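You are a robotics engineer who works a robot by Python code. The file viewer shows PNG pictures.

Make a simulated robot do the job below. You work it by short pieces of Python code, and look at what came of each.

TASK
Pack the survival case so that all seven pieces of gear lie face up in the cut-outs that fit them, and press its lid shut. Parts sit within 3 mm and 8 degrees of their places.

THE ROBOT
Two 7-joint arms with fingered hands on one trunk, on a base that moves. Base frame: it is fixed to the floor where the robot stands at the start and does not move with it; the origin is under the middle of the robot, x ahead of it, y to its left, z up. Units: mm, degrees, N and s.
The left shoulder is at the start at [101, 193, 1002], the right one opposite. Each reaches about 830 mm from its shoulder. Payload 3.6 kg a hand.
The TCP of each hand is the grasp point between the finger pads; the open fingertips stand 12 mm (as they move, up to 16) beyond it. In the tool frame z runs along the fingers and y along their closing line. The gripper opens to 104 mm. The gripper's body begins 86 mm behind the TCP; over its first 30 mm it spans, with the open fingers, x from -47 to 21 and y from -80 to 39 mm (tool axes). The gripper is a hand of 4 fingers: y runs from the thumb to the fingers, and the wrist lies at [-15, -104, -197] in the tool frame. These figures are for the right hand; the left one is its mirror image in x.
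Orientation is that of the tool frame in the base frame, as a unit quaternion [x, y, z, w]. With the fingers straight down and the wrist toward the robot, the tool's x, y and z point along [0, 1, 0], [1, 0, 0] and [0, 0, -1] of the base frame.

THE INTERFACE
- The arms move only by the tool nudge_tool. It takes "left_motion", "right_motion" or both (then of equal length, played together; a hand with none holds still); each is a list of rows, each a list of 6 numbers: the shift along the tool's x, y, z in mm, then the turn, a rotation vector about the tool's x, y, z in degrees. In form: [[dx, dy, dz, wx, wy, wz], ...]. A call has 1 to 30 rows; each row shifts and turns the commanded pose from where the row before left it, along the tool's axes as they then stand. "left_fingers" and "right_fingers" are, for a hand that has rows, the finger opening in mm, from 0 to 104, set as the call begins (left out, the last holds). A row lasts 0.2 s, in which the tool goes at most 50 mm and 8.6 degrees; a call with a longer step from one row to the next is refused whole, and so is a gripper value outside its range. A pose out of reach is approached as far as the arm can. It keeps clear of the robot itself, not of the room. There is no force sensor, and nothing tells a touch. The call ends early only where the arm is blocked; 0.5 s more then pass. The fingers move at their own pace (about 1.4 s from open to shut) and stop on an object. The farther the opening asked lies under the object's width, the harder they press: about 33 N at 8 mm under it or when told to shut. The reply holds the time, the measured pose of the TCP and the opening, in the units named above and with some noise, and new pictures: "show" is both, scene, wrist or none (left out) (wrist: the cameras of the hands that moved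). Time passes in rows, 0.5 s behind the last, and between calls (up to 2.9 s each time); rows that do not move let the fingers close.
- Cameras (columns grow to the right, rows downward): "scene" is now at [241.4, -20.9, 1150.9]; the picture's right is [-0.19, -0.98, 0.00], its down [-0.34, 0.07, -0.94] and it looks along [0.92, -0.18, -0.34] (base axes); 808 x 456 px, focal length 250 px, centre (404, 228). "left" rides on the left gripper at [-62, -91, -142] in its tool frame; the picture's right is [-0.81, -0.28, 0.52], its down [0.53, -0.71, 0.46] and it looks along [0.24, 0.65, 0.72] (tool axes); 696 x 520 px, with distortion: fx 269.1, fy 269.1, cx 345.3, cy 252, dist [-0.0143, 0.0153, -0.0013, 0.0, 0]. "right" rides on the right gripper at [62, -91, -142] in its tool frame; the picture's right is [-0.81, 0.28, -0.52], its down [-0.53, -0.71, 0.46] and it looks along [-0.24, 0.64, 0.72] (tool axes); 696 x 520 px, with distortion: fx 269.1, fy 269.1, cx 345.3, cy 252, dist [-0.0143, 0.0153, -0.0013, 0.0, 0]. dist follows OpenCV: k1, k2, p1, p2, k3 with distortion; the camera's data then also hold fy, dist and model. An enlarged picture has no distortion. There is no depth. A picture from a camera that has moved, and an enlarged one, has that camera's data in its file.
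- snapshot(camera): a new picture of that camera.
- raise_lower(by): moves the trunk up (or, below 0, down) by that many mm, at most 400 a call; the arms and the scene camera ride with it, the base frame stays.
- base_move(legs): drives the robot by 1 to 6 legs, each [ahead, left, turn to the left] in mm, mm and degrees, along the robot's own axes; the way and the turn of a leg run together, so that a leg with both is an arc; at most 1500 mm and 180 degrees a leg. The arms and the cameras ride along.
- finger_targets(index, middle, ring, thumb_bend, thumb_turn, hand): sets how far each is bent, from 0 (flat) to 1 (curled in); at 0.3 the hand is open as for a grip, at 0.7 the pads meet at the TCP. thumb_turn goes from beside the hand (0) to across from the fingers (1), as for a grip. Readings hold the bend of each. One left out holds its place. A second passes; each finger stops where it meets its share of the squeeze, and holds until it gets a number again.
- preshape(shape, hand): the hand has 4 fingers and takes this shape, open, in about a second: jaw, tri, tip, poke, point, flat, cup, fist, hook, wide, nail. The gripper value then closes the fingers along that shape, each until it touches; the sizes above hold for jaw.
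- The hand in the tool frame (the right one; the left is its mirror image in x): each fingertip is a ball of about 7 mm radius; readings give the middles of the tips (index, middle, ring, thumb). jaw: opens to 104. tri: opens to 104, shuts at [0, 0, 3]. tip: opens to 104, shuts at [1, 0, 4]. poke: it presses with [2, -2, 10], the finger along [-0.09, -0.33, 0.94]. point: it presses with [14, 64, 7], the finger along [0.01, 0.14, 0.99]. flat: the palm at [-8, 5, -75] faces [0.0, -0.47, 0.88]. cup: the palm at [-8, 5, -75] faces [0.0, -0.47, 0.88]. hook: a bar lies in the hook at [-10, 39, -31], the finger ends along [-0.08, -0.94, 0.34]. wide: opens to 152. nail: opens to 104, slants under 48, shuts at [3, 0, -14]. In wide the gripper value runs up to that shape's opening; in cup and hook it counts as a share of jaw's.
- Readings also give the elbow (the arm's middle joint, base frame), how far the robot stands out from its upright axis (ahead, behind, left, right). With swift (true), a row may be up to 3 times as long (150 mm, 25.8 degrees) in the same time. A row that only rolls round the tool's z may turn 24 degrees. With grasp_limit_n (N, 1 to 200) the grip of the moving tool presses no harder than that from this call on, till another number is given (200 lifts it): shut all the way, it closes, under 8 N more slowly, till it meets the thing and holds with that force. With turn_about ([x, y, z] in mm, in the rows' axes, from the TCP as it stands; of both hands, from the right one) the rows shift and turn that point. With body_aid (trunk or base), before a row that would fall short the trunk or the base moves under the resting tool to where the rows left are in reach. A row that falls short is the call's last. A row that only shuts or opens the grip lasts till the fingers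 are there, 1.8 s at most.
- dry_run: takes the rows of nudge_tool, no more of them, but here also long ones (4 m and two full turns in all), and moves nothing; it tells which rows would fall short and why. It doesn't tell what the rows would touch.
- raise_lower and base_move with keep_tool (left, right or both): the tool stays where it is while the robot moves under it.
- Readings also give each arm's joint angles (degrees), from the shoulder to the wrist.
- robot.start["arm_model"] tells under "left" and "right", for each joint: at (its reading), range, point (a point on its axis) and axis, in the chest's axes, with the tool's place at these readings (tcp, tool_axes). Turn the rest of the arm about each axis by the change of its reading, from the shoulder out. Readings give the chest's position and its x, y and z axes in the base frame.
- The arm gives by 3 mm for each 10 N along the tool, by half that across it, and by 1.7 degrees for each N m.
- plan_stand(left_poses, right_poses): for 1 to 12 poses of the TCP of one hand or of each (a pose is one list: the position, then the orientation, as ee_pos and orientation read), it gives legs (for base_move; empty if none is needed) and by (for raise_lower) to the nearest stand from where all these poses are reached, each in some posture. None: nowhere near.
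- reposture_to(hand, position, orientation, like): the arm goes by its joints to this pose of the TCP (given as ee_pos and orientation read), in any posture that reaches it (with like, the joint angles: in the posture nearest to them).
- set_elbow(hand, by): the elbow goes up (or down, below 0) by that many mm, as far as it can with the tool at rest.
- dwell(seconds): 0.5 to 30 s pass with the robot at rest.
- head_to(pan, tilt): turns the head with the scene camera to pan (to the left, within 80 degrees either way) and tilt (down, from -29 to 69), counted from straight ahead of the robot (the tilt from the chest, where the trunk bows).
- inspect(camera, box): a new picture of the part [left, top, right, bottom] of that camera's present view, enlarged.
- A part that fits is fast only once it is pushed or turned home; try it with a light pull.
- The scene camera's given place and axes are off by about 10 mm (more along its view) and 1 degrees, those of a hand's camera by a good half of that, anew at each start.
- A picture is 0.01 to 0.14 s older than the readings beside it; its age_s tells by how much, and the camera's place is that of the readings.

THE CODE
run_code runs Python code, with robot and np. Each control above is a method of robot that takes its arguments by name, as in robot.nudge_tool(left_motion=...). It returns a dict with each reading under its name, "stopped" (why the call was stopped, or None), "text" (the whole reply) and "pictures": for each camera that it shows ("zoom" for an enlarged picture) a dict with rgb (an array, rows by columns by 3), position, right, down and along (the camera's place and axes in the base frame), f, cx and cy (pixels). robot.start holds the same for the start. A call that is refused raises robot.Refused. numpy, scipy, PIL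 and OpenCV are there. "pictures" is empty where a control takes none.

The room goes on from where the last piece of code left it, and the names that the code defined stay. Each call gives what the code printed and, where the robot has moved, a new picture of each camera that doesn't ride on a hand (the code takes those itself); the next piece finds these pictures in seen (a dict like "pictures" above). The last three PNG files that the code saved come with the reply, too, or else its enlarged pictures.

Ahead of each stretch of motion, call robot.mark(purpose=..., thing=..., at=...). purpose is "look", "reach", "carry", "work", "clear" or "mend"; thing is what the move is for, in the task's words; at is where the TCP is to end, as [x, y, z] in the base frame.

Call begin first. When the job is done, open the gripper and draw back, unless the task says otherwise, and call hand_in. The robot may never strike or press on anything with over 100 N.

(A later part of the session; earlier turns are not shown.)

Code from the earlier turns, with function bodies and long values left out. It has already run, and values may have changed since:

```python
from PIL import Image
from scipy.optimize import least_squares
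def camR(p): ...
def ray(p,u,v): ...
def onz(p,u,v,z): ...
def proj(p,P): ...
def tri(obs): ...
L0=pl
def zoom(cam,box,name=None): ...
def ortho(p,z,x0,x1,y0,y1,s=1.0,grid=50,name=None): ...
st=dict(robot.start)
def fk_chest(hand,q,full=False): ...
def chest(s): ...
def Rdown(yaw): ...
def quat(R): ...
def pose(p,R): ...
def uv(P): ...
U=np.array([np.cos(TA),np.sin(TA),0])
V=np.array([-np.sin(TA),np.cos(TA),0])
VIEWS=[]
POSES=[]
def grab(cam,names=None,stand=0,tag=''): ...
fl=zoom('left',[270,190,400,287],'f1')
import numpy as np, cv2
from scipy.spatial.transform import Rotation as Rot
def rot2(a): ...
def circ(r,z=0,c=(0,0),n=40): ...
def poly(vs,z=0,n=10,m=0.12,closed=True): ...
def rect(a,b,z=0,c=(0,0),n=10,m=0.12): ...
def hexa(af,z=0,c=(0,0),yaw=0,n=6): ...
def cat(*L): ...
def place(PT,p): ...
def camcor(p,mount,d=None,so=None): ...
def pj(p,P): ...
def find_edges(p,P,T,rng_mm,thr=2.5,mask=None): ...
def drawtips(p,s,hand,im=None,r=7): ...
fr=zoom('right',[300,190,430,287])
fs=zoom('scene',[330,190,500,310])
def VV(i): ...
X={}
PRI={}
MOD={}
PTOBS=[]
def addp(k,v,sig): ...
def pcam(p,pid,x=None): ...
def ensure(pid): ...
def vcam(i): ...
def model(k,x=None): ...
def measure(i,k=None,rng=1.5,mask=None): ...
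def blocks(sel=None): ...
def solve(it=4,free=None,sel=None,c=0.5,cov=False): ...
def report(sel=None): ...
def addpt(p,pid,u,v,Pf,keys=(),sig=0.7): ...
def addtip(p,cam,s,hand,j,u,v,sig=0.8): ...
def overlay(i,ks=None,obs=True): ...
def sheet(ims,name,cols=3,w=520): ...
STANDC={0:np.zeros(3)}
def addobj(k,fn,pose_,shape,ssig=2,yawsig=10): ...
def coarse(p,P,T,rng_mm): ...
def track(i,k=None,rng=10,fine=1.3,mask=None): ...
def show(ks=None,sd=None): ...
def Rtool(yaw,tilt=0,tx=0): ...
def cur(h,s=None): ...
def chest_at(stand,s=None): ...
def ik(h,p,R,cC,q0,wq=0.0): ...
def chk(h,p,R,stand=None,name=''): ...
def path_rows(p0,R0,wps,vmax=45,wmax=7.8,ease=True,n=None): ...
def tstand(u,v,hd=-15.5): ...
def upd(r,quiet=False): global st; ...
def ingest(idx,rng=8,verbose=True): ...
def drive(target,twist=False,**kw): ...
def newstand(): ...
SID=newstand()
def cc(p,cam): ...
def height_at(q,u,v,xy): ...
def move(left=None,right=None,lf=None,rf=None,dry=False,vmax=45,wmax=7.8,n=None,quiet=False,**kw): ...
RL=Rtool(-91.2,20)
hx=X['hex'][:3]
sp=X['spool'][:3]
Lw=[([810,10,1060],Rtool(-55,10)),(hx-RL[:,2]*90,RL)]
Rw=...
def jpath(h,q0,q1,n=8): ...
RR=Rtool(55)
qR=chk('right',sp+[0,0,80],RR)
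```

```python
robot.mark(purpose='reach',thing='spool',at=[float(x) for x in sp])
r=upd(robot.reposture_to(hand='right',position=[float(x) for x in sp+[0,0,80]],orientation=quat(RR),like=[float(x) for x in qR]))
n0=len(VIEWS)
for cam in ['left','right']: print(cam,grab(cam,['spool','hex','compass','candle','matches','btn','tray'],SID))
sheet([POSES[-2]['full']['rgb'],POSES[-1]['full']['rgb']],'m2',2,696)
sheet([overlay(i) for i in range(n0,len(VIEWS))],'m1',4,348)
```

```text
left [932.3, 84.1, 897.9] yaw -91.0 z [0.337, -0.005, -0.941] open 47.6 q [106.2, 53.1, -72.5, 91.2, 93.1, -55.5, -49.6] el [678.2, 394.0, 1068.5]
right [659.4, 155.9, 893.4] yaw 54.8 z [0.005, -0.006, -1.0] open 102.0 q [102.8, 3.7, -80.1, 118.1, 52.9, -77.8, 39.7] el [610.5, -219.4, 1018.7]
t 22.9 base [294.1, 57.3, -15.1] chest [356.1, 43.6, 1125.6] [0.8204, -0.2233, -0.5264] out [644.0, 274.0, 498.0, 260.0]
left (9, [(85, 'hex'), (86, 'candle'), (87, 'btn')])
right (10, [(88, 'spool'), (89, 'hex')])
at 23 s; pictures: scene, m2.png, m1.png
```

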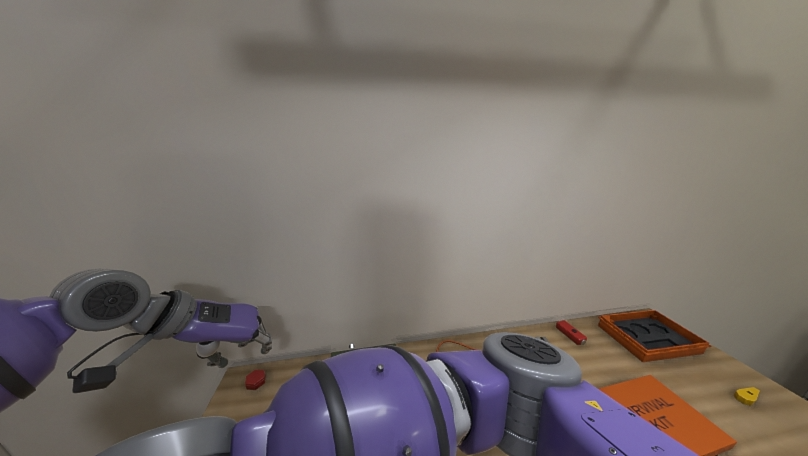

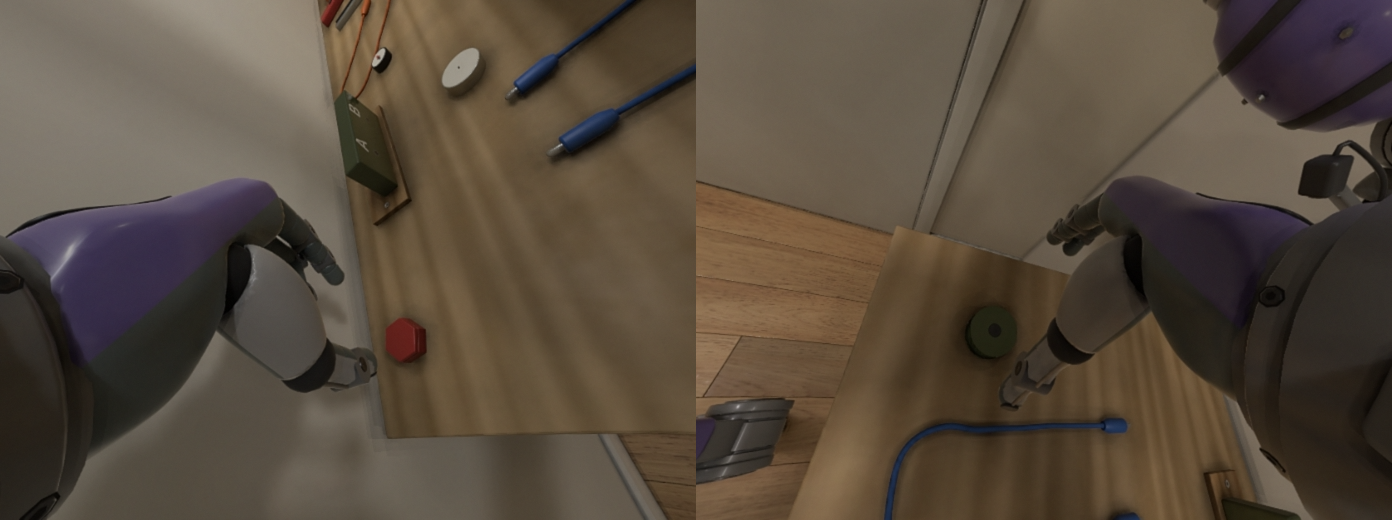

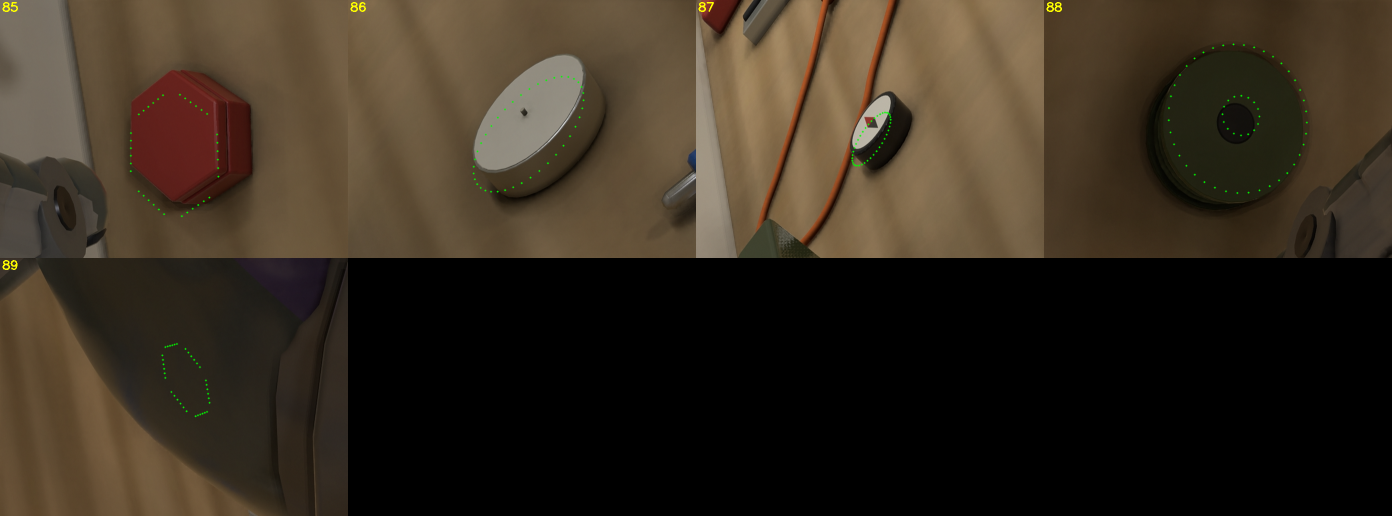

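```python
sd=ingest([85,86,87,88],rng=10); report(lambda i,k:i>84); show(sd=sd); print(X[('s',1)],[np.round(X[('d',i)],2).tolist() for i in (9,10)])
fl3=zoom('left',[280,225,396,312]); fl4=zoom('left',[300,320,416,407]); fr3=zoom('right',[320,190,436,277]); fs3=zoom('scene',[170,315,305,391])
sheet([drawtips(cc(fl3,'left'),st,'left'),drawtips(cc(fl4,'left'),st,'left'),drawtips(cc(fr3,'right'),st,'right'),drawtips(cc(fs3,'scene'),st,'left')],'m1',2,696)
```

```text
85 hex ([0.1, -5.7], (4.8), 36); 86 candle ([0.3, -7.0], (9.8), 40); 87 btn ([0.2, -8.5], (13.1), 40); 88 spool ([-1.6, 2.2], (3.7), 53)
85:hex 36 0.12; 86:candle 40 0.20; 87:btn 40 0.05; 88:spool 53 0.11;
m_scene [-4.08, -6.0, 2.79, -0.45, 0.61, -0.31]  +-[0.55, 0.52, 0.66, 0.08, 0.1, 0.07]
m_left [-1.65, -2.22, 7.32, 0.91, -0.17, 0.08]  +-[0.46, 0.44, 0.63, 0.07, 0.09, 0.08]
m_right [2.18, -1.0, -7.6, -0.23, -0.83, 0.15]  +-[0.48, 0.49, 0.75, 0.09, 0.08, 0.07]
spool [656.06, 153.83, 817.26, 0.0] [21.9, 5.9] +-[0.77, 0.62, 0.75, 0.01]
hex [958.57, 82.2, 817.14, 28.87] [31.8] +-[0.9, 0.91, 0.85, 0.96]
compass [581.4, -69.66, 821.41, -0.0] [23.1] +-[0.61, 0.5, 0.67, 0.01]
candle [764.46, -93.29, 815.66, 0.0] [18.5] +-[0.66, 0.7, 0.67, 0.01]
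btn [789.77, -265.43, 814.6, -0.0] [12.6] +-[0.74, 0.75, 0.8, 0.01]
matches [640.2, -187.42, 815.02, 14.13] [51.9, 35.8, 21.0, 29.0] +-[0.63, 0.56, 0.71, 0.3]
tray [544.07, -327.78, 810.03, 185.79] [158.2, 108.3, 19.6] +-[0.64, 0.54, 0.78, 0.14]
lid [565.68, -537.98, 818.31, 76.7] [172.9, 122.7] +-[0.88, 0.81, 0.99, 0.18]
steel [756.5, -521.5, 802.0, -27.5] [78.0, 23.5] +-[30.0, 30.0, 15.0, 10.0]
[0.4 0.2 0. ] [[0.12, 0.23, 0.14, -0.14, 0.01, 0.02], [0.03, -0.08, 0.11, 0.02, 0.0, 0.0]]
at 23 s; pictures: m1.png
```

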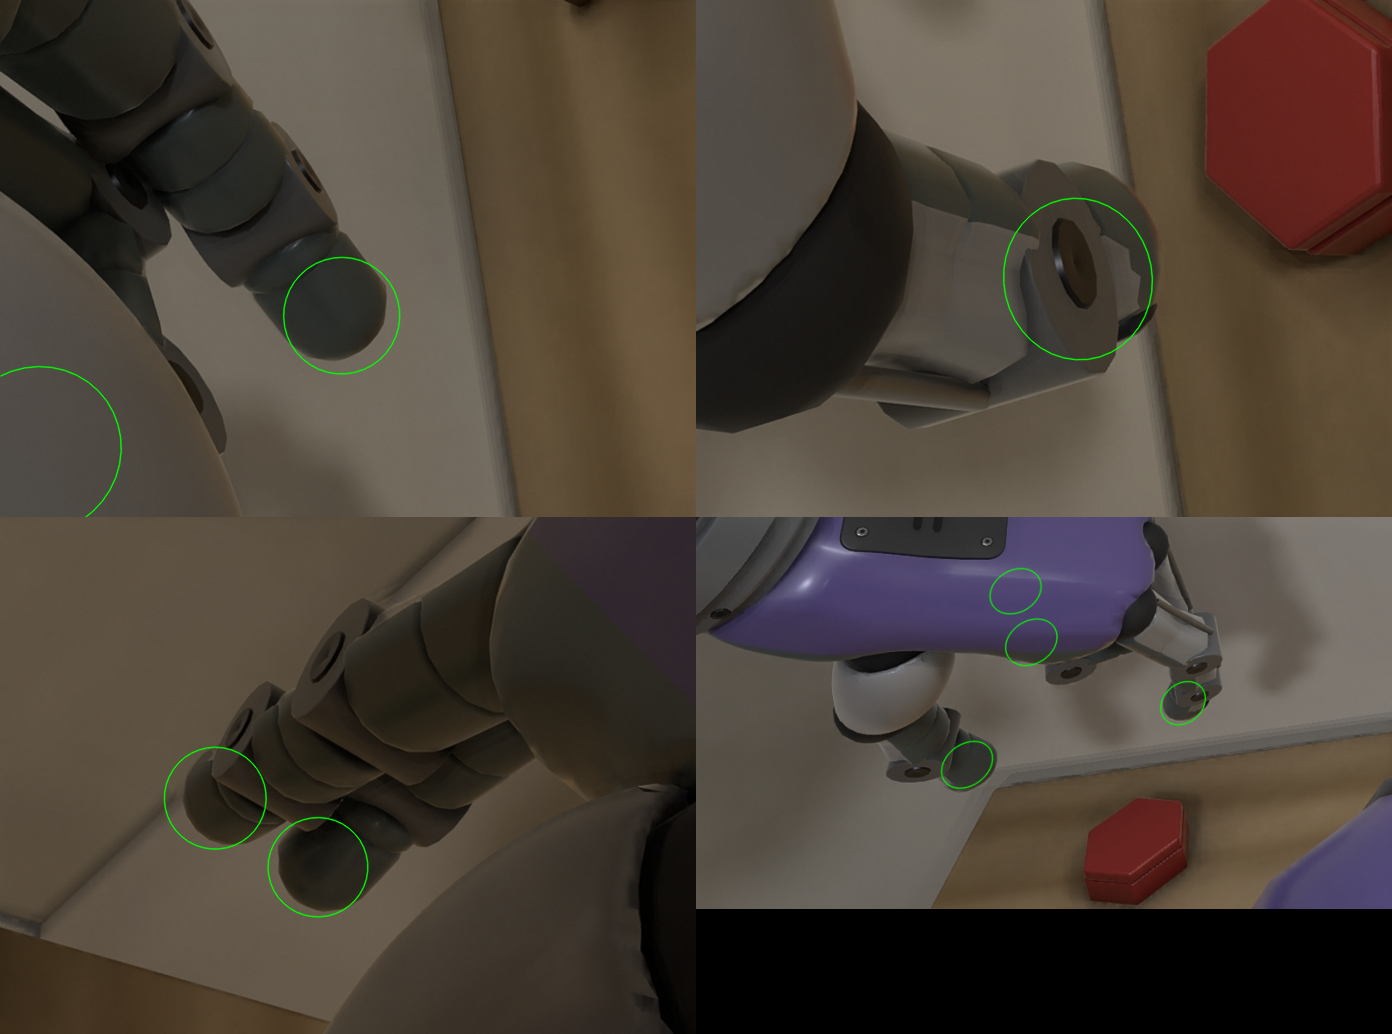

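```python
for k in list(PRI):
    if isinstance(k,str) and k.startswith('sh_'): PRI[k]=(X[k].copy(),np.full(len(X[k]),15.))
    elif isinstance(k,str) and k in MOD: PRI[k]=(X[k].copy(),np.r_[60,60,40,PRI[k][1][3]])
addtip(fl3,'left',st,'left',0,335,308); addtip(fs3,'scene',st,'left',0,487,187); addtip(fs3,'scene',st,'left',3,273,248,1.2)
sd=solve(8,cov=True); show(sd=sd); print(X[('s',1)],[np.round(X[('d',i)],2).tolist() for i in range(11)])
def totool(P,h,s=None):
    p,R=cur(h,s); return R.T@(np.array(P)-p)
for nm,a1,a2 in [('thumb hub',(cc(fl4,'left'),379,262),(cc(fs3,'scene'),221,255)),('idx dip',(cc(fl3,'left'),307,170),(cc(fs3,'scene'),501,180)),('idx pip',(cc(fl3,'left'),197,25),(cc(fs3,'scene'),501,149))]:
    P,e=tri([a1,a2]); print(nm,totool(P,'left'),e)
```

```text
m_scene [-7.51, -5.61, 4.26, -0.75, 1.77, -1.11]  +-[0.55, 0.53, 0.61, 0.08, 0.08, 0.07]
m_left [-3.89, -0.49, 9.81, 1.35, 0.67, 0.04]  +-[0.46, 0.42, 0.61, 0.07, 0.09, 0.07]
m_right [-0.56, -2.98, -10.68, -0.96, -0.15, 0.14]  +-[0.5, 0.51, 0.8, 0.09, 0.09, 0.07]
spool [658.85, 147.54, 810.73, 0.0] [21.9, 5.9] +-[0.72, 0.57, 0.77, 0.01]
hex [962.86, 72.83, 809.01, 28.7] [31.8] +-[0.89, 0.8, 0.87, 1.1]
compass [581.2, -75.65, 818.48, 0.0] [23.0] +-[0.59, 0.47, 0.68, 0.01]
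candle [763.64, -101.64, 812.91, 0.0] [18.5] +-[0.66, 0.63, 0.69, 0.01]
btn [787.53, -274.22, 813.11, 0.0] [12.6] +-[0.75, 0.69, 0.82, 0.01]
matches [638.62, -194.29, 813.43, 13.61] [51.7, 35.9, 20.9, 29.0] +-[0.63, 0.52, 0.72, 0.3]
tray [540.68, -333.74, 810.67, 185.28] [158.0, 108.7, 19.4] +-[0.66, 0.53, 0.79, 0.15]
lid [559.43, -544.3, 822.23, 76.43] [175.1, 122.5] +-[0.9, 0.85, 1.04, 0.19]
steel [756.5, -521.5, 802.0, -27.5] [78.0, 23.5] +-[60.0, 60.0, 40.0, 10.0]
[ 1.3 -3.1 -0. ] [[-0.04, -0.1, -0.01, 0.11, -0.18, 0.24], [0.34, -0.21, -0.4, 0.04, 0.11, 0.0], [0.37, 0.09, -0.25, -0.02, 0.03, 0.0], [-0.64, -0.21, -0.05, 0.14, -0.29, 0.29], [-0.0, 0.21, -0.25, -0.02, 0.06, 0.15], [-0.07, -0.41, 0.16, 0.08, 0.02, 0.04], [-0.56, -0.39, -0.22, 0.14, -0.3, 0.32], [0.49, 0.38, 0.23, -0.03, 0.21, 0.07], [-0.17, -0.01, 0.03, 0.0, -0.01, -0.01], [0.27, -0.06, 0.59, -0.03, -0.15, -0.22], [0.07, 0.46, 0.01, -0.1, 0.01, -0.02]]
thumb hub [ -5.3 -38.  -20.2] [3.2684430205609787, 3.2684430205610346]
idx dip [ -9.7  29.6 -24. ] [3.552511221783619, 3.5525112217837442]
idx pip [-12.4  33.2 -45.1] [3.3921101594235146, 3.392110159423426]
at 23 s; pictures: none, as the robot has not moved
```

```python
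PTOBS.pop();PTOBS.pop(); k_=808/696
addtip(fs3,'scene',st,'left',0,487*k_,187*k_); addtip(fs3,'scene',st,'left',3,273*k_,248*k_,1.2)
sd=solve(8,cov=True); show(sd=sd); print(X[('s',1)],[np.round(X[('d',i)],2).tolist() for i in range(11)])
for nm,a1,a2 in [('thumb hub',(cc(fl4,'left'),379,262),(cc(fs3,'scene'),221*k_,255*k_)),('idx dip',(cc(fl3,'left'),307,170),(cc(fs3,'scene'),501*k_,180*k_)),('idx pip',(cc(fl3,'left'),197,25),(cc(fs3,'scene'),501*k_,149*k_))]:
    P,e=tri([a1,a2]); print(nm,totool(P,'left'),e)
print([(b[3],np.round(b[1](X)*.8,1).tolist()) for b in PTOBS])
```

```text
m_scene [-3.86, -6.1, 2.69, -0.45, 0.58, -0.31]  +-[0.52, 0.52, 0.59, 0.08, 0.08, 0.07]
m_left [-1.48, -2.13, 7.11, 0.91, -0.2, 0.07]  +-[0.43, 0.41, 0.59, 0.07, 0.08, 0.07]
m_right [2.11, -0.94, -7.51, -0.2, -0.85, 0.15]  +-[0.47, 0.48, 0.74, 0.09, 0.08, 0.07]
spool [655.56, 153.73, 817.75, 0.0] [21.9, 5.9] +-[0.7, 0.55, 0.71, 0.01]
hex [957.85, 82.28, 817.65, 28.86] [31.8] +-[0.86, 0.76, 0.8, 0.96]
compass [581.0, -69.62, 821.91, -0.0] [23.0] +-[0.57, 0.44, 0.66, 0.01]
candle [763.96, -93.15, 816.09, 0.0] [18.5] +-[0.64, 0.59, 0.66, 0.01]
btn [789.19, -265.12, 815.13, -0.0] [12.6] +-[0.73, 0.64, 0.79, 0.01]
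matches [639.76, -187.24, 815.54, 14.15] [51.8, 35.8, 21.0, 28.9] +-[0.61, 0.49, 0.7, 0.3]
tray [543.75, -327.47, 810.56, 185.8] [158.0, 108.1, 19.6] +-[0.64, 0.49, 0.77, 0.14]
lid [565.35, -537.24, 818.94, 76.71] [172.5, 122.5] +-[0.86, 0.78, 0.98, 0.18]
steel [756.5, -521.5, 802.0, -27.5] [78.0, 23.5] +-[60.0, 60.0, 40.0, 10.0]
[0.2 0.3 0. ] [[0.08, -0.1, 0.06, 0.01, 0.0, -0.01], [-0.19, -0.14, -0.22, 0.05, -0.07, -0.06], [0.06, -0.01, -0.18, 0.01, -0.02, 0.03], [0.05, 0.04, 0.06, 0.0, 0.01, -0.01], [-0.05, 0.14, -0.18, 0.01, -0.01, 0.06], [0.02, -0.15, 0.09, 0.05, 0.02, 0.03], [-0.02, -0.12, -0.13, 0.01, 0.01, -0.0], [0.51, 0.18, 0.4, 0.01, 0.14, -0.02], [-0.03, 0.01, -0.04, -0.04, -0.01, -0.06], [0.06, 0.12, 0.09, -0.11, 0.01, 0.01], [0.05, -0.07, 0.1, 0.02, 0.01, 0.0]]
thumb hub [ -9.2 -40.  -20.3] [0.12506598367067173, 0.12506598367058347]
idx dip [ -8.8  38.7 -13.1] [0.0866874427036624, 0.08668744270351032]
idx pip [-11.6  42.4 -37. ] [0.5302233435165574, 0.530223343516291]
[(('tip', 'left', 0), [-1.0, -0.7]), (('tip', 'left', 1), [-0.5, -0.9]), (('tip', 'left', 2), [-1.0, -0.7]), (('tip', 'right', 0), [-0.3, 0.6]), (('tip', 'right', 1), [-0.2, 0.5]), (('tip', 'scene', 2), [-0.3, 0.1]), (('tip', 'scene', 1), [0.1, 0.5]), (('tip', 'scene', 0), [-0.4, 0.6]), (('tip', 'left', 0), [0.7, 0.7]), (('tip', 'scene', 0), [0.2, -0.3]), (('tip', 'scene', 3), [-0.3, -0.0])]
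at 23 s; pictures: none, as the robot has not moved
```

```python
ZT=802.6
def real(P):  # model frame -> readings' frame at this stand
    so=X[('s',SID)]; c=STANDC[SID]; return rot2(-so[2])@(np.array(P,float)-c-np.array([so[0],so[1],0]))+c
RL=Rtool(-91.1,20); RR=Rtool(55)
gL=real(X['hex'][:3])-[0,0,3.8]-RL@[0.5,-0.4,3.4]
gR=real(X['spool'][:3])-[0,0,3.8]-RR@[-0.3,0.7,3.5]
print(gL,gR)
robot.mark(purpose='reach',thing='hex tin and spool',at=[float(x) for x in gL])
r=move(left=[(gL-RL[:,2]*30,RL),(gL,RL)],right=[(gR+[0,0,30],RR),(gR,RR)],rf=60,vmax=20)
n0=len(VIEWS)
print(grab('left',['hex','candle','btn'],SID),grab('right',['spool'],SID))
sheet([drawtips(vcam(i),st,POSES[VIEWS[i]['pid']]['cam'],overlay(i)) for i in range(n0,len(VIEWS)) if VIEWS[i]['obj'] in('hex','spool')],'m1',2,696)
```

```text
[956.   81.6 816.9] [654.7 153.1 817.5]
left [957.6, 80.6, 816.7] yaw -91.1 z [0.347, -0.011, -0.938] open 47.6 q [98.1, 47.8, -72.4, 80.4, 92.9, -48.7, -59.4] el [686.4, 373.4, 1030.1]
right [655.5, 151.5, 818.2] yaw 55.4 z [-0.002, 0.007, -1.0] open 58.7 q [95.1, 6.9, -87.9, 116.5, 43.3, -70.0, 38.2] el [590.6, -229.6, 976.3]
t 24.5 base [294.2, 57.3, -15.1] chest [355.8, 42.8, 1124.3] [0.8199, -0.2231, -0.5273] out [668.0, 274.0, 477.0, 262.0]
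left err [ 1.6 -1.  -0.2] [-0.28, -0.28, 0.0] tips [[0.0, 31.9, 3.9], [8.7, -3.6, -47.1], [24.5, -7.1, -54.4], [1.0, -32.7, 2.8]] open 47.6
right err [ 0.8 -1.6  0.7] [0.4, 0.12, 0.45] tips [[8.0, 36.9, 3.6], [-9.2, 36.3, 3.1], [-24.8, -7.2, -55.2], [-0.1, -38.1, 3.5]] open 58.7
(11, [(90, 'hex')]) (12, [(91, 'spool')])
at 25 s; pictures: scene, m1.png
```

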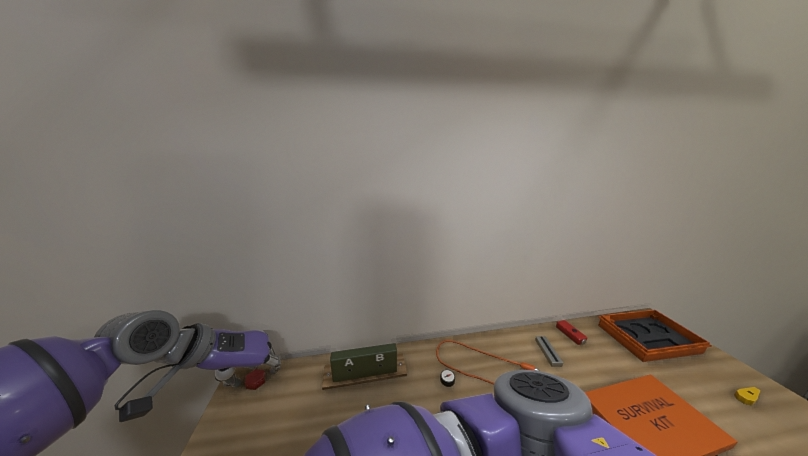

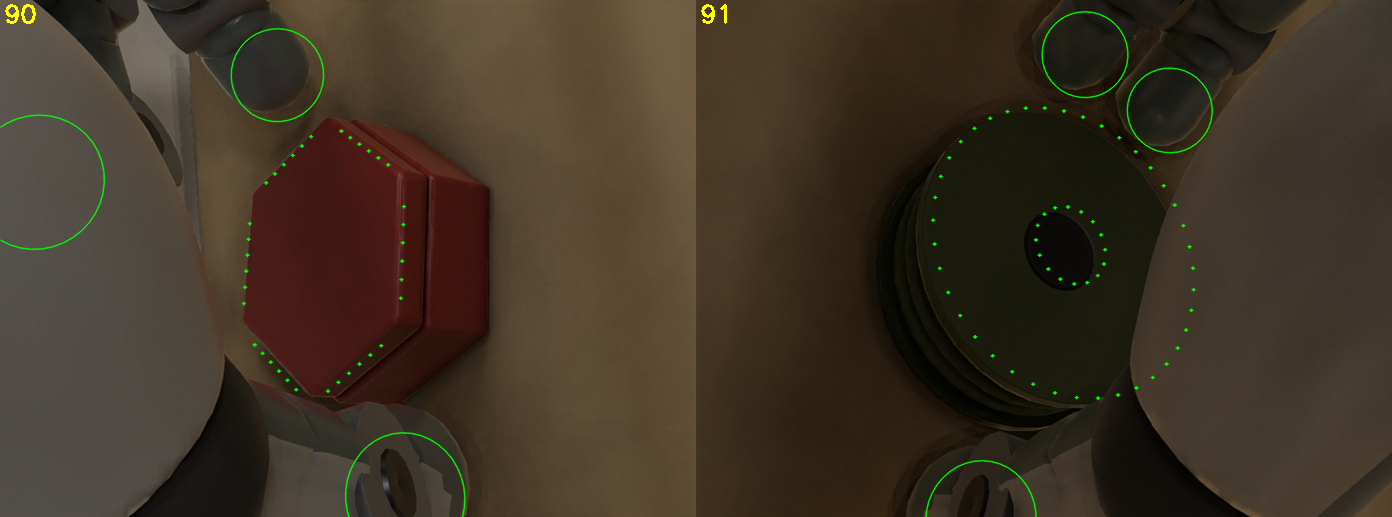

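```python
VIEWS[91]['mask']={'spool':pj(vcam(91),model('spool')[0])[:,0]<440}
addtip(VV(91),'right',st,'right',0,1080-696,50); addtip(VV(91),'right',st,'right',1,1165-696,107); addtip(VV(90),'left',st,'left',0,271,72)
sd=ingest([90,91],rng=5); report(lambda i,k:i>84); show(['m_scene','m_left','m_right','spool','hex','tray'],sd=sd); print(X[('s',1)],[np.round(X[('d',i)],2).tolist() for i in range(9,13)])
print([(b[3],np.round(b[1](X)*.8,1).tolist()) for b in PTOBS])
def intool(k,h,pid):
    # object's place in the tool frame, as seen from that pose's camera
    full=POSES[pid]['full']; q=pcam(full,pid); c=camR(q)@(X[k][:3]-q['position']); q0=camcor(full,X['m_'+POSES[pid]['cam']])
    return totool(camR(q0).T@c+q0['position'],h)
print('hex in tool',intool('hex','left',11),'spool in tool',intool('spool','right',12))
for h,pid in (('left',11),('right',12)):
    f_=POSES[pid]['full']; p,R=cur(h); print(h,np.round(totool(f_['position'],h),2),np.round(camR(f_)@R,4).tolist())
```

```text
90 hex ([0.1, -0.7], (4.7), 31); 91 spool ([-1.9, 0.7], (4.0), 42)
85:hex 36 0.11; 86:candle 40 0.20; 87:btn 40 0.05; 88:spool 53 0.17; 90:hex 31 0.18; 91:spool 42 0.11;
m_scene [-3.55, -6.13, 2.52, -0.45, 0.54, -0.35]  +-[0.5, 0.51, 0.55, 0.07, 0.07, 0.06]
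m_left [-1.26, -2.13, 6.95, 0.88, -0.2, 0.01]  +-[0.38, 0.38, 0.55, 0.07, 0.08, 0.07]
m_right [2.67, -0.91, -7.48, -0.21, -0.88, 0.09]  +-[0.4, 0.41, 0.68, 0.08, 0.08, 0.07]
spool [655.16, 153.59, 817.59, 0.0] [22.0, 5.9] +-[0.65, 0.52, 0.62, 0.01]
hex [957.59, 82.42, 817.43, 28.85] [31.7] +-[0.73, 0.72, 0.64, 0.88]
tray [543.79, -327.8, 810.61, 185.86] [158.0, 108.1, 19.6] +-[0.58, 0.45, 0.71, 0.14]
[0.4 0.5 0. ] [[0.14, -0.1, 0.2, -0.08, 0.02, 0.0], [-0.41, 0.08, -0.06, -0.02, -0.09, 0.02], [-0.03, 0.24, -0.06, -0.03, -0.01, -0.0], [0.52, -0.24, 0.15, 0.04, 0.08, -0.01]]
[(('tip', 'left', 0), [-1.2, -0.8]), (('tip', 'left', 1), [-0.7, -1.0]), (('tip', 'left', 2), [-1.2, -0.9]), (('tip', 'right', 0), [-0.7, 0.6]), (('tip', 'right', 1), [-0.6, 0.5]), (('tip', 'scene', 2), [-0.4, 0.1]), (('tip', 'scene', 1), [-0.0, 0.5]), (('tip', 'scene', 0), [-0.6, 0.6]), (('tip', 'left', 0), [0.4, 0.6]), (('tip', 'scene', 0), [0.1, -0.6]), (('tip', 'scene', 3), [-0.3, -0.3]), (('tip', 'right', 0), [0.4, 0.4]), (('tip', 'right', 1), [0.3, 0.2]), (('tip', 'left', 0), [0.6, 0.6])]
hex in tool [-0.4 -1.  -0.9] spool in tool [2.  0.3 1.1]
left [ -61.8  -89.1 -143.1] [[-0.8125, -0.2743, 0.5144], [0.5305, -0.7138, 0.4572], [0.2418, 0.6443, 0.7256]]
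right [  62.9  -90.8 -140.8] [[-0.8113, 0.2748, -0.516], [-0.5317, -0.7139, 0.4558], [-0.2431, 0.6442, 0.7253]]
at 25 s; pictures: none, as the robot has not moved
```

```python
Z6=[[0,0,0,0,0,0]]
robot.mark(purpose='reach',thing='hex tin and spool',at=[float(x) for x in gL])
r=upd(robot.nudge_tool(left_motion=Z6,right_motion=Z6,left_fingers=0,right_fingers=0,grasp_limit_n=10))
print(st['left_fingertips'],st['right_fingertips'],st['left_bend'],st['right_bend'])
_g=grab
def grab(cam,names=None,stand=None,tag=''):
    o=_g(cam,names,SID if stand is None else stand,tag); POSES[-1]['st']=dict(st); return o
n0=len(VIEWS)
print(grab('left',['hex']),grab('right',['spool']))
sheet([drawtips(vcam(i),st,POSES[VIEWS[i]['pid']]['cam'],overlay(i)) for i in range(n0,len(VIEWS))],'m1',2,696)
for pid in (11,13,12,14): print(POSES[pid]['full']['position'],np.round(POSES[pid]['full']['along'],4).tolist())
```

```text
left [957.6, 80.7, 816.6] yaw -91.0 z [0.347, -0.011, -0.938] open 26.3 q [98.1, 47.8, -72.5, 80.5, 92.8, -48.6, -59.3] el [686.4, 373.4, 1030.1]
right [655.5, 151.1, 817.9] yaw 55.4 z [-0.004, 0.008, -1.0] open 38.3 q [95.1, 7.0, -87.9, 116.5, 43.3, -70.0, 38.2] el [591.6, -230.5, 973.3]
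t 26.4 base [294.2, 57.3, -15.1] chest [355.7, 42.8, 1124.3] [0.8199, -0.223, -0.5273] out [666.0, 274.0, 477.0, 263.0]
[[-1.6, 17.8, 4.1], [8.4, -3.3, -54.8], [25.4, -6.7, -63.0], [0.0, -22.8, 2.8]] [[8.6, 25.8, 4.1], [-9.7, 25.4, 4.4], [-25.1, -6.9, -61.2], [-0.1, -26.3, 3.4]] [0.61, 0.98, 1.0, 0.58, 1.0] [0.56, 0.56, 0.99, 0.55, 1.0]
(13, [(92, 'hex')]) (14, [(93, 'spool')])
[851.8 172.3 929.1] [0.4659, -0.6561, -0.5937]
[851.6 172.4 928.9] [0.4671, -0.6557, -0.5932]
[552.5 111.4 958.9] [0.5641, 0.3977, -0.7237]
[552.5 111.1 958.7] [0.564, 0.3975, -0.7239]
at 26 s; pictures: scene, m1.png
```

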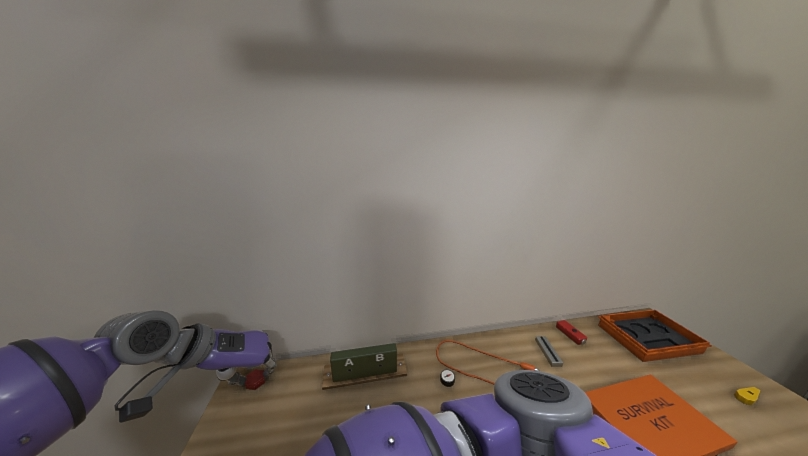

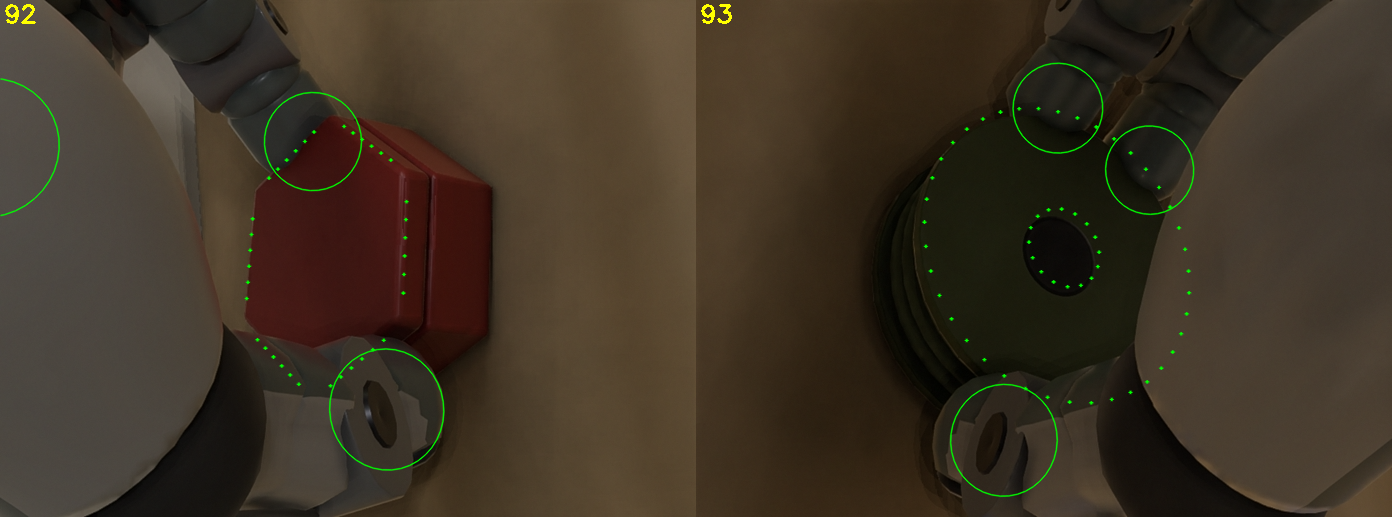

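```python
pL,RLc=cur('left'); pR,RRc=cur('right')
tl=780*U+330*V+[0,0,930]; tr=690*U+40*V+[0,0,930]
RL2=Rtool(-50,20); RR2=Rtool(5)
Lw=[(pL+[-5,0,30],RLc),(tl,RL2)]; Rw=[(pR+[0,0,35],RRc),(pR+[5,-60,90],Rtool(48)),(tr,RR2)]
r=move(Lw,Rw,dry=True); chk('left',tl,RL2); chk('right',tr,RR2)
if 'every row' in r['text']:
    robot.mark(purpose='carry',thing='hex tin and spool',at=[697,-746,822])
    r=move(Lw,Rw,vmax=35)
    n0=len(VIEWS)
    for h in ('left','right'):
        z=zoom(h,[290,250,406,337]); VIEWS.append(dict(pid=None,obj='',p=z))
    sheet([VV(-2)['rgb'],VV(-1)['rgb']],'m1',2,696)
```

```text
10 rows: every row is in reach
left fingertips at the last pose, as now bent (base frame): [[851.0, 96.0, 927.0], [828.0, 104.0, 985.0], [836.0, 116.0, 999.0], [825.0, 128.0, 928.0]]
right fingertips at the last pose, as now bent (base frame): [[699.0, -133.0, 927.0], [699.0, -151.0, 927.0], [669.0, -169.0, 992.0], [647.0, -146.0, 928.0]]
 left err 0.0 margin 16 [102  60 -65 128  53 -77  24] elbow [ 655  428 1064]
 right err 0.0 margin 2 [106  54 -69 142  57 -86  64] elbow [ 455 -427 1067]
left [837.5, 108.9, 928.2] yaw -50.3 z [0.258, 0.219, -0.941] open 25.2 q [109.3, 62.0, -73.8, 128.0, 54.6, -73.7, 26.0] el [655.0, 432.9, 1083.4]
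right [672.8, -144.7, 930.4] yaw 4.6 z [0.004, -0.001, -1.0] open 37.9 q [101.7, 52.3, -64.5, 142.5, 55.7, -89.3, 63.0] el [457.9, -423.6, 1050.1]
t 29.3 base [294.2, 57.3, -15.1] chest [356.7, 43.2, 1123.6] [0.8187, -0.2227, -0.5292] out [547.0, 275.0, 522.0, 494.0]
left err [-2.3 -0.7 -1.8] [0.02, 0.3, -0.33] tips [[-1.6, 17.8, 4.1], [8.6, -2.8, -58.1], [25.7, -4.5, -65.2], [-0.1, -23.0, 3.3]] open 25.2
right err [-2.8  1.1  0.4] [-0.07, -0.25, -0.38] tips [[8.6, 25.8, 4.1], [-9.7, 25.4, 4.4], [-24.6, -4.6, -66.6], [-0.1, -26.3, 3.4]] open 37.9
at 29 s; pictures: scene, m1.png
```

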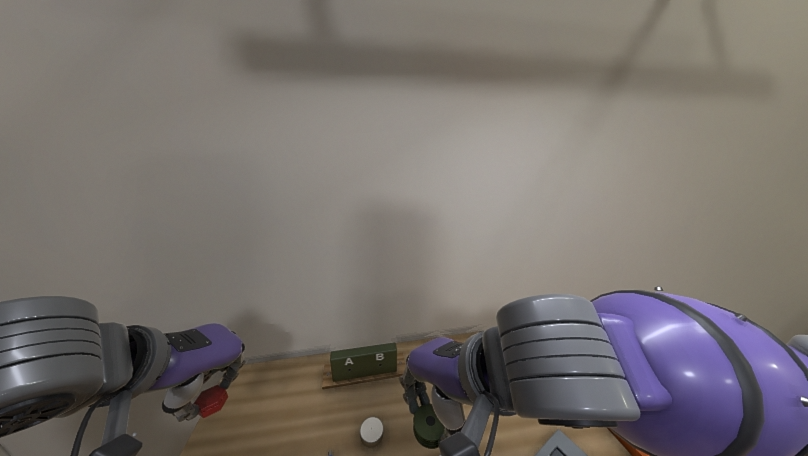

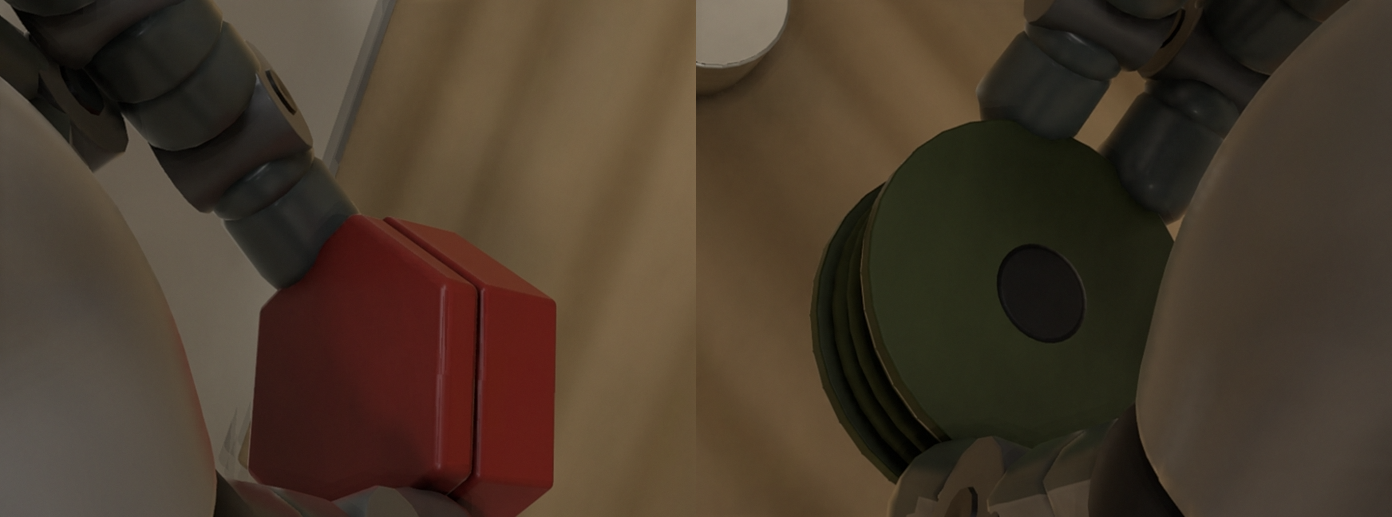

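```python
lib=r'''
def orth(M): u,s,vt=np.linalg.svd(np.array(M,float)); return u@vt
_A=orth([[-0.8108,0.2754,-0.5166],[-0.5326,-0.7134,0.4556],[-0.2431,0.6443,0.7251]])
_L=_A*np.array([-1,1,1]); _L[0]*=-1
MNT={'right':(np.array([62,-91,-142.]),_A),'left':(np.array([-62,-91,-142.]),_L)}
def tool_from_cam(p,h):
    t,A=MNT[h]; R=orth(camR(p)).T@A; return np.array(p['position'],float)-R@t,R
def cam_in_tool(p,h,x=None):
    t,A=MNT[h]; q=dict(p); q['position']=t; q['right'],q['down'],q['along']=A
    return camcor(q,(x or X)['m_'+h])
def tool_world(pid):
    """tool pose in the model frame, from the fitted camera pose"""
    P=POSES[pid]; h=P['cam']; ensure(pid); q=pcam(P['full'],pid); c=cam_in_tool(P['full'],h)
    R=camR(q).T@camR(c); return q['position']-R@c['position'],R
def addtip2(p,h,tip,u,v,sig=0.7):
    def f(x):
        q=cam_in_tool(p,h,x); P=np.array(tip,float); return (pj(q,P[None])[0]-[u,v])*((P-q['position'])@q['along'])/q['f']/sig
    PTOBS.append((['m_'+h],f,None,('tip',h)))
def addtip_scene(p,hp,h,tip,u,v,sig=0.8):
    t,R=tool_from_cam(hp,h); P=R@np.array(tip,float)+t
    def f(x):
        q=camcor(p,x['m_scene']); return (pj(q,P[None])[0]-[u,v])*((P-q['position'])@q['along'])/q['f']/sig
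    PTOBS.append((['m_scene'],f,None,('tip','scene')))
def p6(v,PT):
    R=Rot.from_rotvec(np.radians(v[3:])).as_matrix(); return PT[0]@R.T+v[:3],PT[1]@R.T
def fit6(cams,PT,v0,rngs=(2,1.2,0.8),masks=None,prior=None,co=0,pts=None):
    """cams: calibrated cameras in one frame; returns 6-vector (pos, rotvec deg)"""
    v=np.array(v0,float); v00=v.copy(); prior=np.array(prior if prior is not None else [10,10,10,15,15,15.],float)
    for c in cams: c.setdefault('_c',{})
    for it,rg in enumerate(rngs):
        P,T=p6(v,PT); O=[]
        for j,c in enumerate(cams):
            m=None if masks is None or masks[j] is None else (masks[j](pj(c,P)) if callable(masks[j]) else masks[j])
            c2=dict(c)
            if co and it==0:
                mm=np.ones(len(P),bool) if m is None else m
                d,sc,s=coarse(c,P[mm],T[mm],co); c2['cx']+=d[0]; c2['cy']+=d[1]
            O.append(find_edges(c2,P,T,rg,thr=1.5,mask=m))
        def f(w):
            Q=p6(w,PT)[0]; r=[((pj(c,Q[o[:,0].astype(int)])-o[:,1:3])*o[:,3:5]).sum(1)*o[:,5] for c,o in zip(cams,O) if len(o)]
            return np.r_[np.concatenate(r),0.5*(w-v00)/prior]
        s=least_squares(f,v,loss='cauchy',f_scale=0.25); v=s.x
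    ims=[]
    for c,o in zip(cams,O):
        im=np.ascontiguousarray(c['rgb'].copy())
        for a in pj(c,p6(v,PT)[0]): cv2.circle(im,(int((a[0]-.5)*16),int((a[1]-.5)*16)),22,(0,255,0),-1,cv2.LINE_AA,4)
        for a in o: cv2.circle(im,(int((a[1]-.5)*16),int((a[2]-.5)*16)),14,(255,0,255),-1,cv2.LINE_AA,4)
        ims.append(im)
    return v,ims,float(np.median(np.abs(s.fun[:-6]))),[len(o) for o in O]
def pnp(obs,v0):
    def f(w):
        R=Rot.from_rotvec(np.radians(w[3:])).as_matrix(); return np.concatenate([pj(c,(R@np.array(P,float)+w[:3])[None])[0]-[u,v] for c,P,u,v in obs])
    s=least_squares(f,np.array(v0,float)); return s.x,s.fun
def M6(v): return Rot.from_rotvec(np.radians(v[3:])).as_matrix()
def V6(p,R): return np.r_[p,np.degrees(Rot.from_matrix(R).as_rotvec())]
def ypr(R): return 'yaw %.1f tilt(%.1f,%.1f)'%(np.degrees(np.arctan2(R[1,0],R[0,0])),np.degrees(np.arcsin(R[0,2])),np.degrees(np.arcsin(R[1,2])))
'''
open('/workdir/lib5.py','w').write(lib); exec(lib)
print(MNT['left'][1].round(3).tolist())
s0=robot.start; T0l=s0['left_fingertips']; T0r=s0['right_fingertips']
PTOBS.clear()
for j,(u,v) in enumerate([(335,296),(245,358),(143,400)]): addtip2(fl,'left',T0l[j],u,v)
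for j,(u,v) in enumerate([(320,259),(408,318)]): addtip2(fr,'right',T0r[j],u,v)
for j,(u,v) in {2:(187,111),1:(254,122),0:(321,115)}.items(): addtip_scene(fs,L0,'left',T0l[j],u,v)
addtip2(fl3,'left',[0,31.9,3.9],335,308); addtip2(VV(90),'left',[0,31.9,3.9],271,72)
addtip2(VV(91),'right',[8,36.9,3.6],384,50); addtip2(VV(91),'right',[-9.2,36.3,3.1],469,107)
addtip2(fr3,'right',[8.5,57.6,2.9],226,284); addtip2(fr3,'right',[-9.7,58.4,3.7],322,350)
addtip_scene(fs3,fl3,'left',[0,31.9,3.9],487*k_,187*k_); addtip_scene(fs3,fl3,'left',[1,-32.7,2.8],273*k_,248*k_,1.2)
sd=solve(5,cov=True); show(['m_scene','m_left','m_right','spool','hex','tray'],sd=sd); print([(b[3][1],np.round(b[1](X)*.7,1).tolist()) for b in PTOBS])
print([np.round(X[('d',i)],2).tolist() for i in range(13)])
hz=zoom('left',[290,260,406,347]); sz=zoom('right',[290,260,406,347]); hs=zoom('scene',[150,360,285,436])
sheet([hz['rgb'],sz['rgb']],'m1',2,696); Image.fromarray(hs['rgb']).save('m2.png'); Image.fromarray(VV(64)['rgb']).save('m3.png')
```

```text
[[-0.811, -0.275, 0.517], [0.533, -0.713, 0.455], [0.243, 0.644, 0.725]]
m_scene [-3.17, -6.16, 3.07, -0.48, 0.6, -0.31]  +-[0.5, 0.5, 0.54, 0.07, 0.07, 0.06]
m_left [-1.21, -2.65, 7.36, 0.88, -0.16, 0.07]  +-[0.36, 0.36, 0.54, 0.07, 0.08, 0.07]
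m_right [2.72, -0.83, -7.15, -0.25, -0.88, 0.14]  +-[0.37, 0.38, 0.67, 0.08, 0.08, 0.07]
spool [655.62, 153.02, 817.42, 0.0] [21.9, 5.9] +-[0.65, 0.51, 0.6, 0.01]
hex [957.79, 81.47, 817.21, 28.76] [31.7] +-[0.72, 0.71, 0.62, 0.88]
tray [543.75, -328.19, 810.34, 185.8] [158.0, 108.1, 19.6] +-[0.58, 0.44, 0.69, 0.14]
[('left', [-0.5, -0.2]), ('left', [-0.0, -0.4]), ('left', [-0.6, -0.3]), ('right', [-0.0, 0.3]), ('right', [0.0, 0.2]), ('scene', [-0.1, 0.2]), ('scene', [0.3, 0.6]), ('scene', [-0.2, 0.6]), ('left', [-0.2, -0.4]), ('left', [-0.5, -0.6]), ('right', [-1.0, 0.2]), ('right', [-1.1, -0.1]), ('right', [0.1, -0.1]), ('right', [0.9, 0.3]), ('scene', [0.2, -0.6]), ('scene', [-0.3, -0.2])]
[[0.03, -0.1, 0.03, 0.0, -0.01, -0.01], [-0.12, -0.11, -0.3, 0.05, -0.07, -0.05], [0.08, 0.0, -0.18, 0.02, -0.01, 0.03], [-0.0, 0.02, 0.08, 0.0, -0.0, -0.01], [-0.03, 0.14, -0.19, 0.01, -0.0, 0.06], [0.05, -0.19, 0.12, 0.06, 0.04, 0.03], [-0.03, -0.07, -0.19, -0.02, 0.0, -0.01], [0.57, 0.25, 0.39, -0.02, 0.17, -0.01], [-0.03, 0.05, -0.03, -0.05, -0.0, -0.07], [0.1, -0.07, 0.21, -0.08, 0.0, -0.01], [-0.37, 0.12, -0.07, -0.03, -0.09, 0.02], [-0.07, 0.26, -0.07, -0.04, -0.02, -0.0], [0.56, -0.19, 0.14, 0.03, 0.09, -0.02]]
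at 29 s; pictures: m1.png, m2.png, m3.png
```

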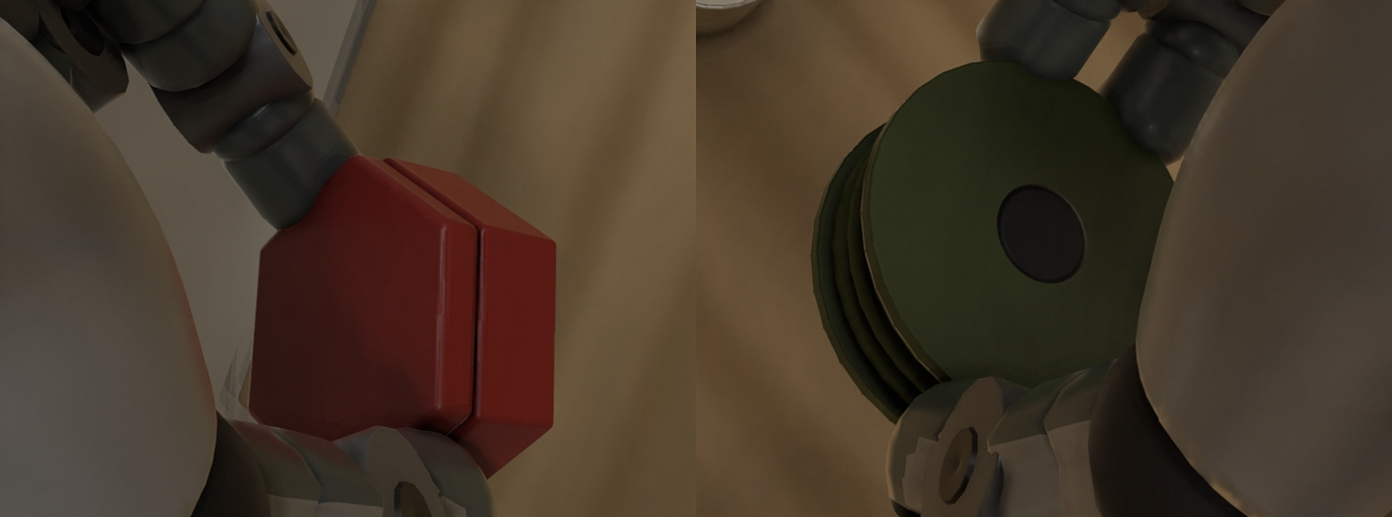

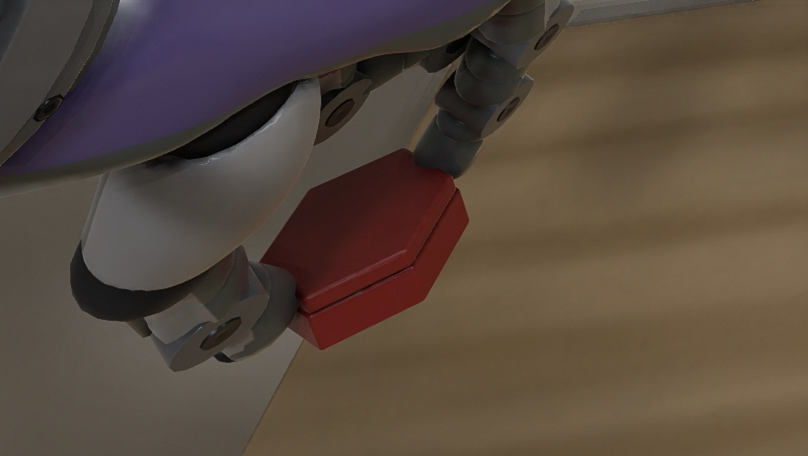

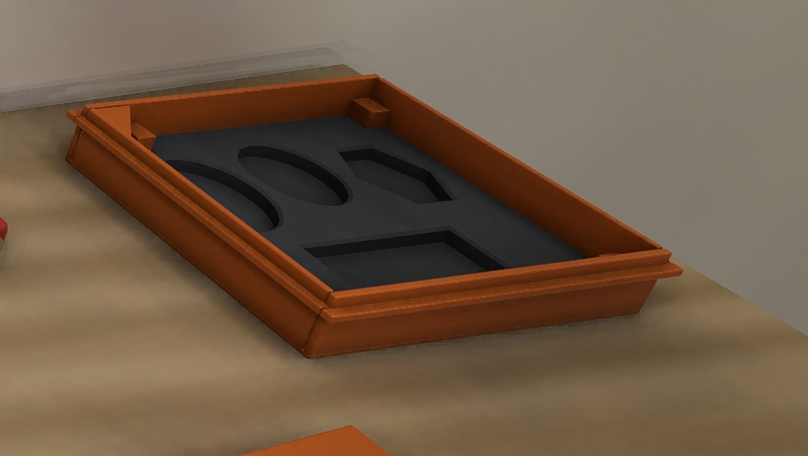

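```python
def scene_in_tool(ps,ph,h):
    q=camcor(ps,X['m_scene']); t,R=tool_from_cam(ph,h); q['position']=R.T@(q['position']-t)
    for k in ('right','down','along'): q[k]=R.T@q[k]
    return q
def hv(a,z,af=32.2): r=af/np.sqrt(3); return [r*np.cos(np.radians(a)),r*np.sin(np.radians(a)),z]
c1=cam_in_tool(hz,'left'); c2=scene_in_tool(hs,hz,'left')
o1=[(c1,hv(-30,0,31),357,155),(c1,hv(-90,0,31),446,223),(c1,hv(-150,0,31),440,410),(c1,hv(30,0,31.5),261,250),(c1,hv(90,0,31.5),250,410),(c1,hv(-90,-15),556,242),(c1,hv(-150,-15),553,427)]
o2=[(c2,hv(30,0,31.5),405,148),(c2,hv(-90,0,31),410,253),(c2,hv(-150,0,31),303,303),(c2,hv(90,0,31.5),312,187),(c2,hv(-30,-15),469,220),(c2,hv(-90,-15),425,300),(c2,hv(-150,-15),322,349)]
Rl0=np.array([[0,1,0],[1,0,0],[0,0,-1.]])
for o in (o1,o2,o1+o2):
    v,res=pnp(o,V6([0,-2,0],Rl0)); Rt=tool_from_cam(hz,'left')[1]; print(v[:3],np.round(M6(v),2).tolist(),'world',ypr(Rt@M6(v)),np.abs(res).mean())
HEXT=v
c3=cam_in_tool(sz,'right')
SPM=cat(circ(21.9),circ(5.9,0.3,n=16),circ(21.9,-15))
def spmask(q):
    m=(q[:,0]<430)&(q[:,1]<370); m[56:]&=(q[56:,0]<215)&(q[56:,1]>130)&(q[56:,1]<410)&(q[56:,0]<130+0.5*np.abs(q[56:,1]-260)); return m
v,ims,res,n=fit6([c3],SPM,V6([1,0,0],Rl0),masks=[spmask],co=4); print(v[:3],ypr(tool_from_cam(sz,'right')[1]@M6(v)),res,n); SPT=v
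Image.fromarray(ims[0]).save('m1.png')
```

```text
[-0.9 -1.5  0.8] [[-0.02, 0.93, 0.36], [1.0, 0.01, 0.02], [0.01, 0.36, -0.93]] world yaw -50.9 tilt(1.6,-0.2) 1.050501754605859
[-2.2 -2.1 -1.2] [[-0.02, 0.94, 0.33], [1.0, 0.02, -0.0], [-0.01, 0.33, -0.94]] world yaw -51.5 tilt(-0.5,-0.5) 1.3193952320764635
[-0.9 -1.4  0.9] [[-0.02, 0.94, 0.35], [1.0, 0.01, 0.01], [0.01, 0.35, -0.94]] world yaw -51.1 tilt(1.2,-0.1) 1.4303313810209335
[ 1.2 -0.7 -0.5] yaw 4.6 tilt(-1.6,2.6) 0.08557944286376787 [46]
at 29 s; pictures: m1.png
```

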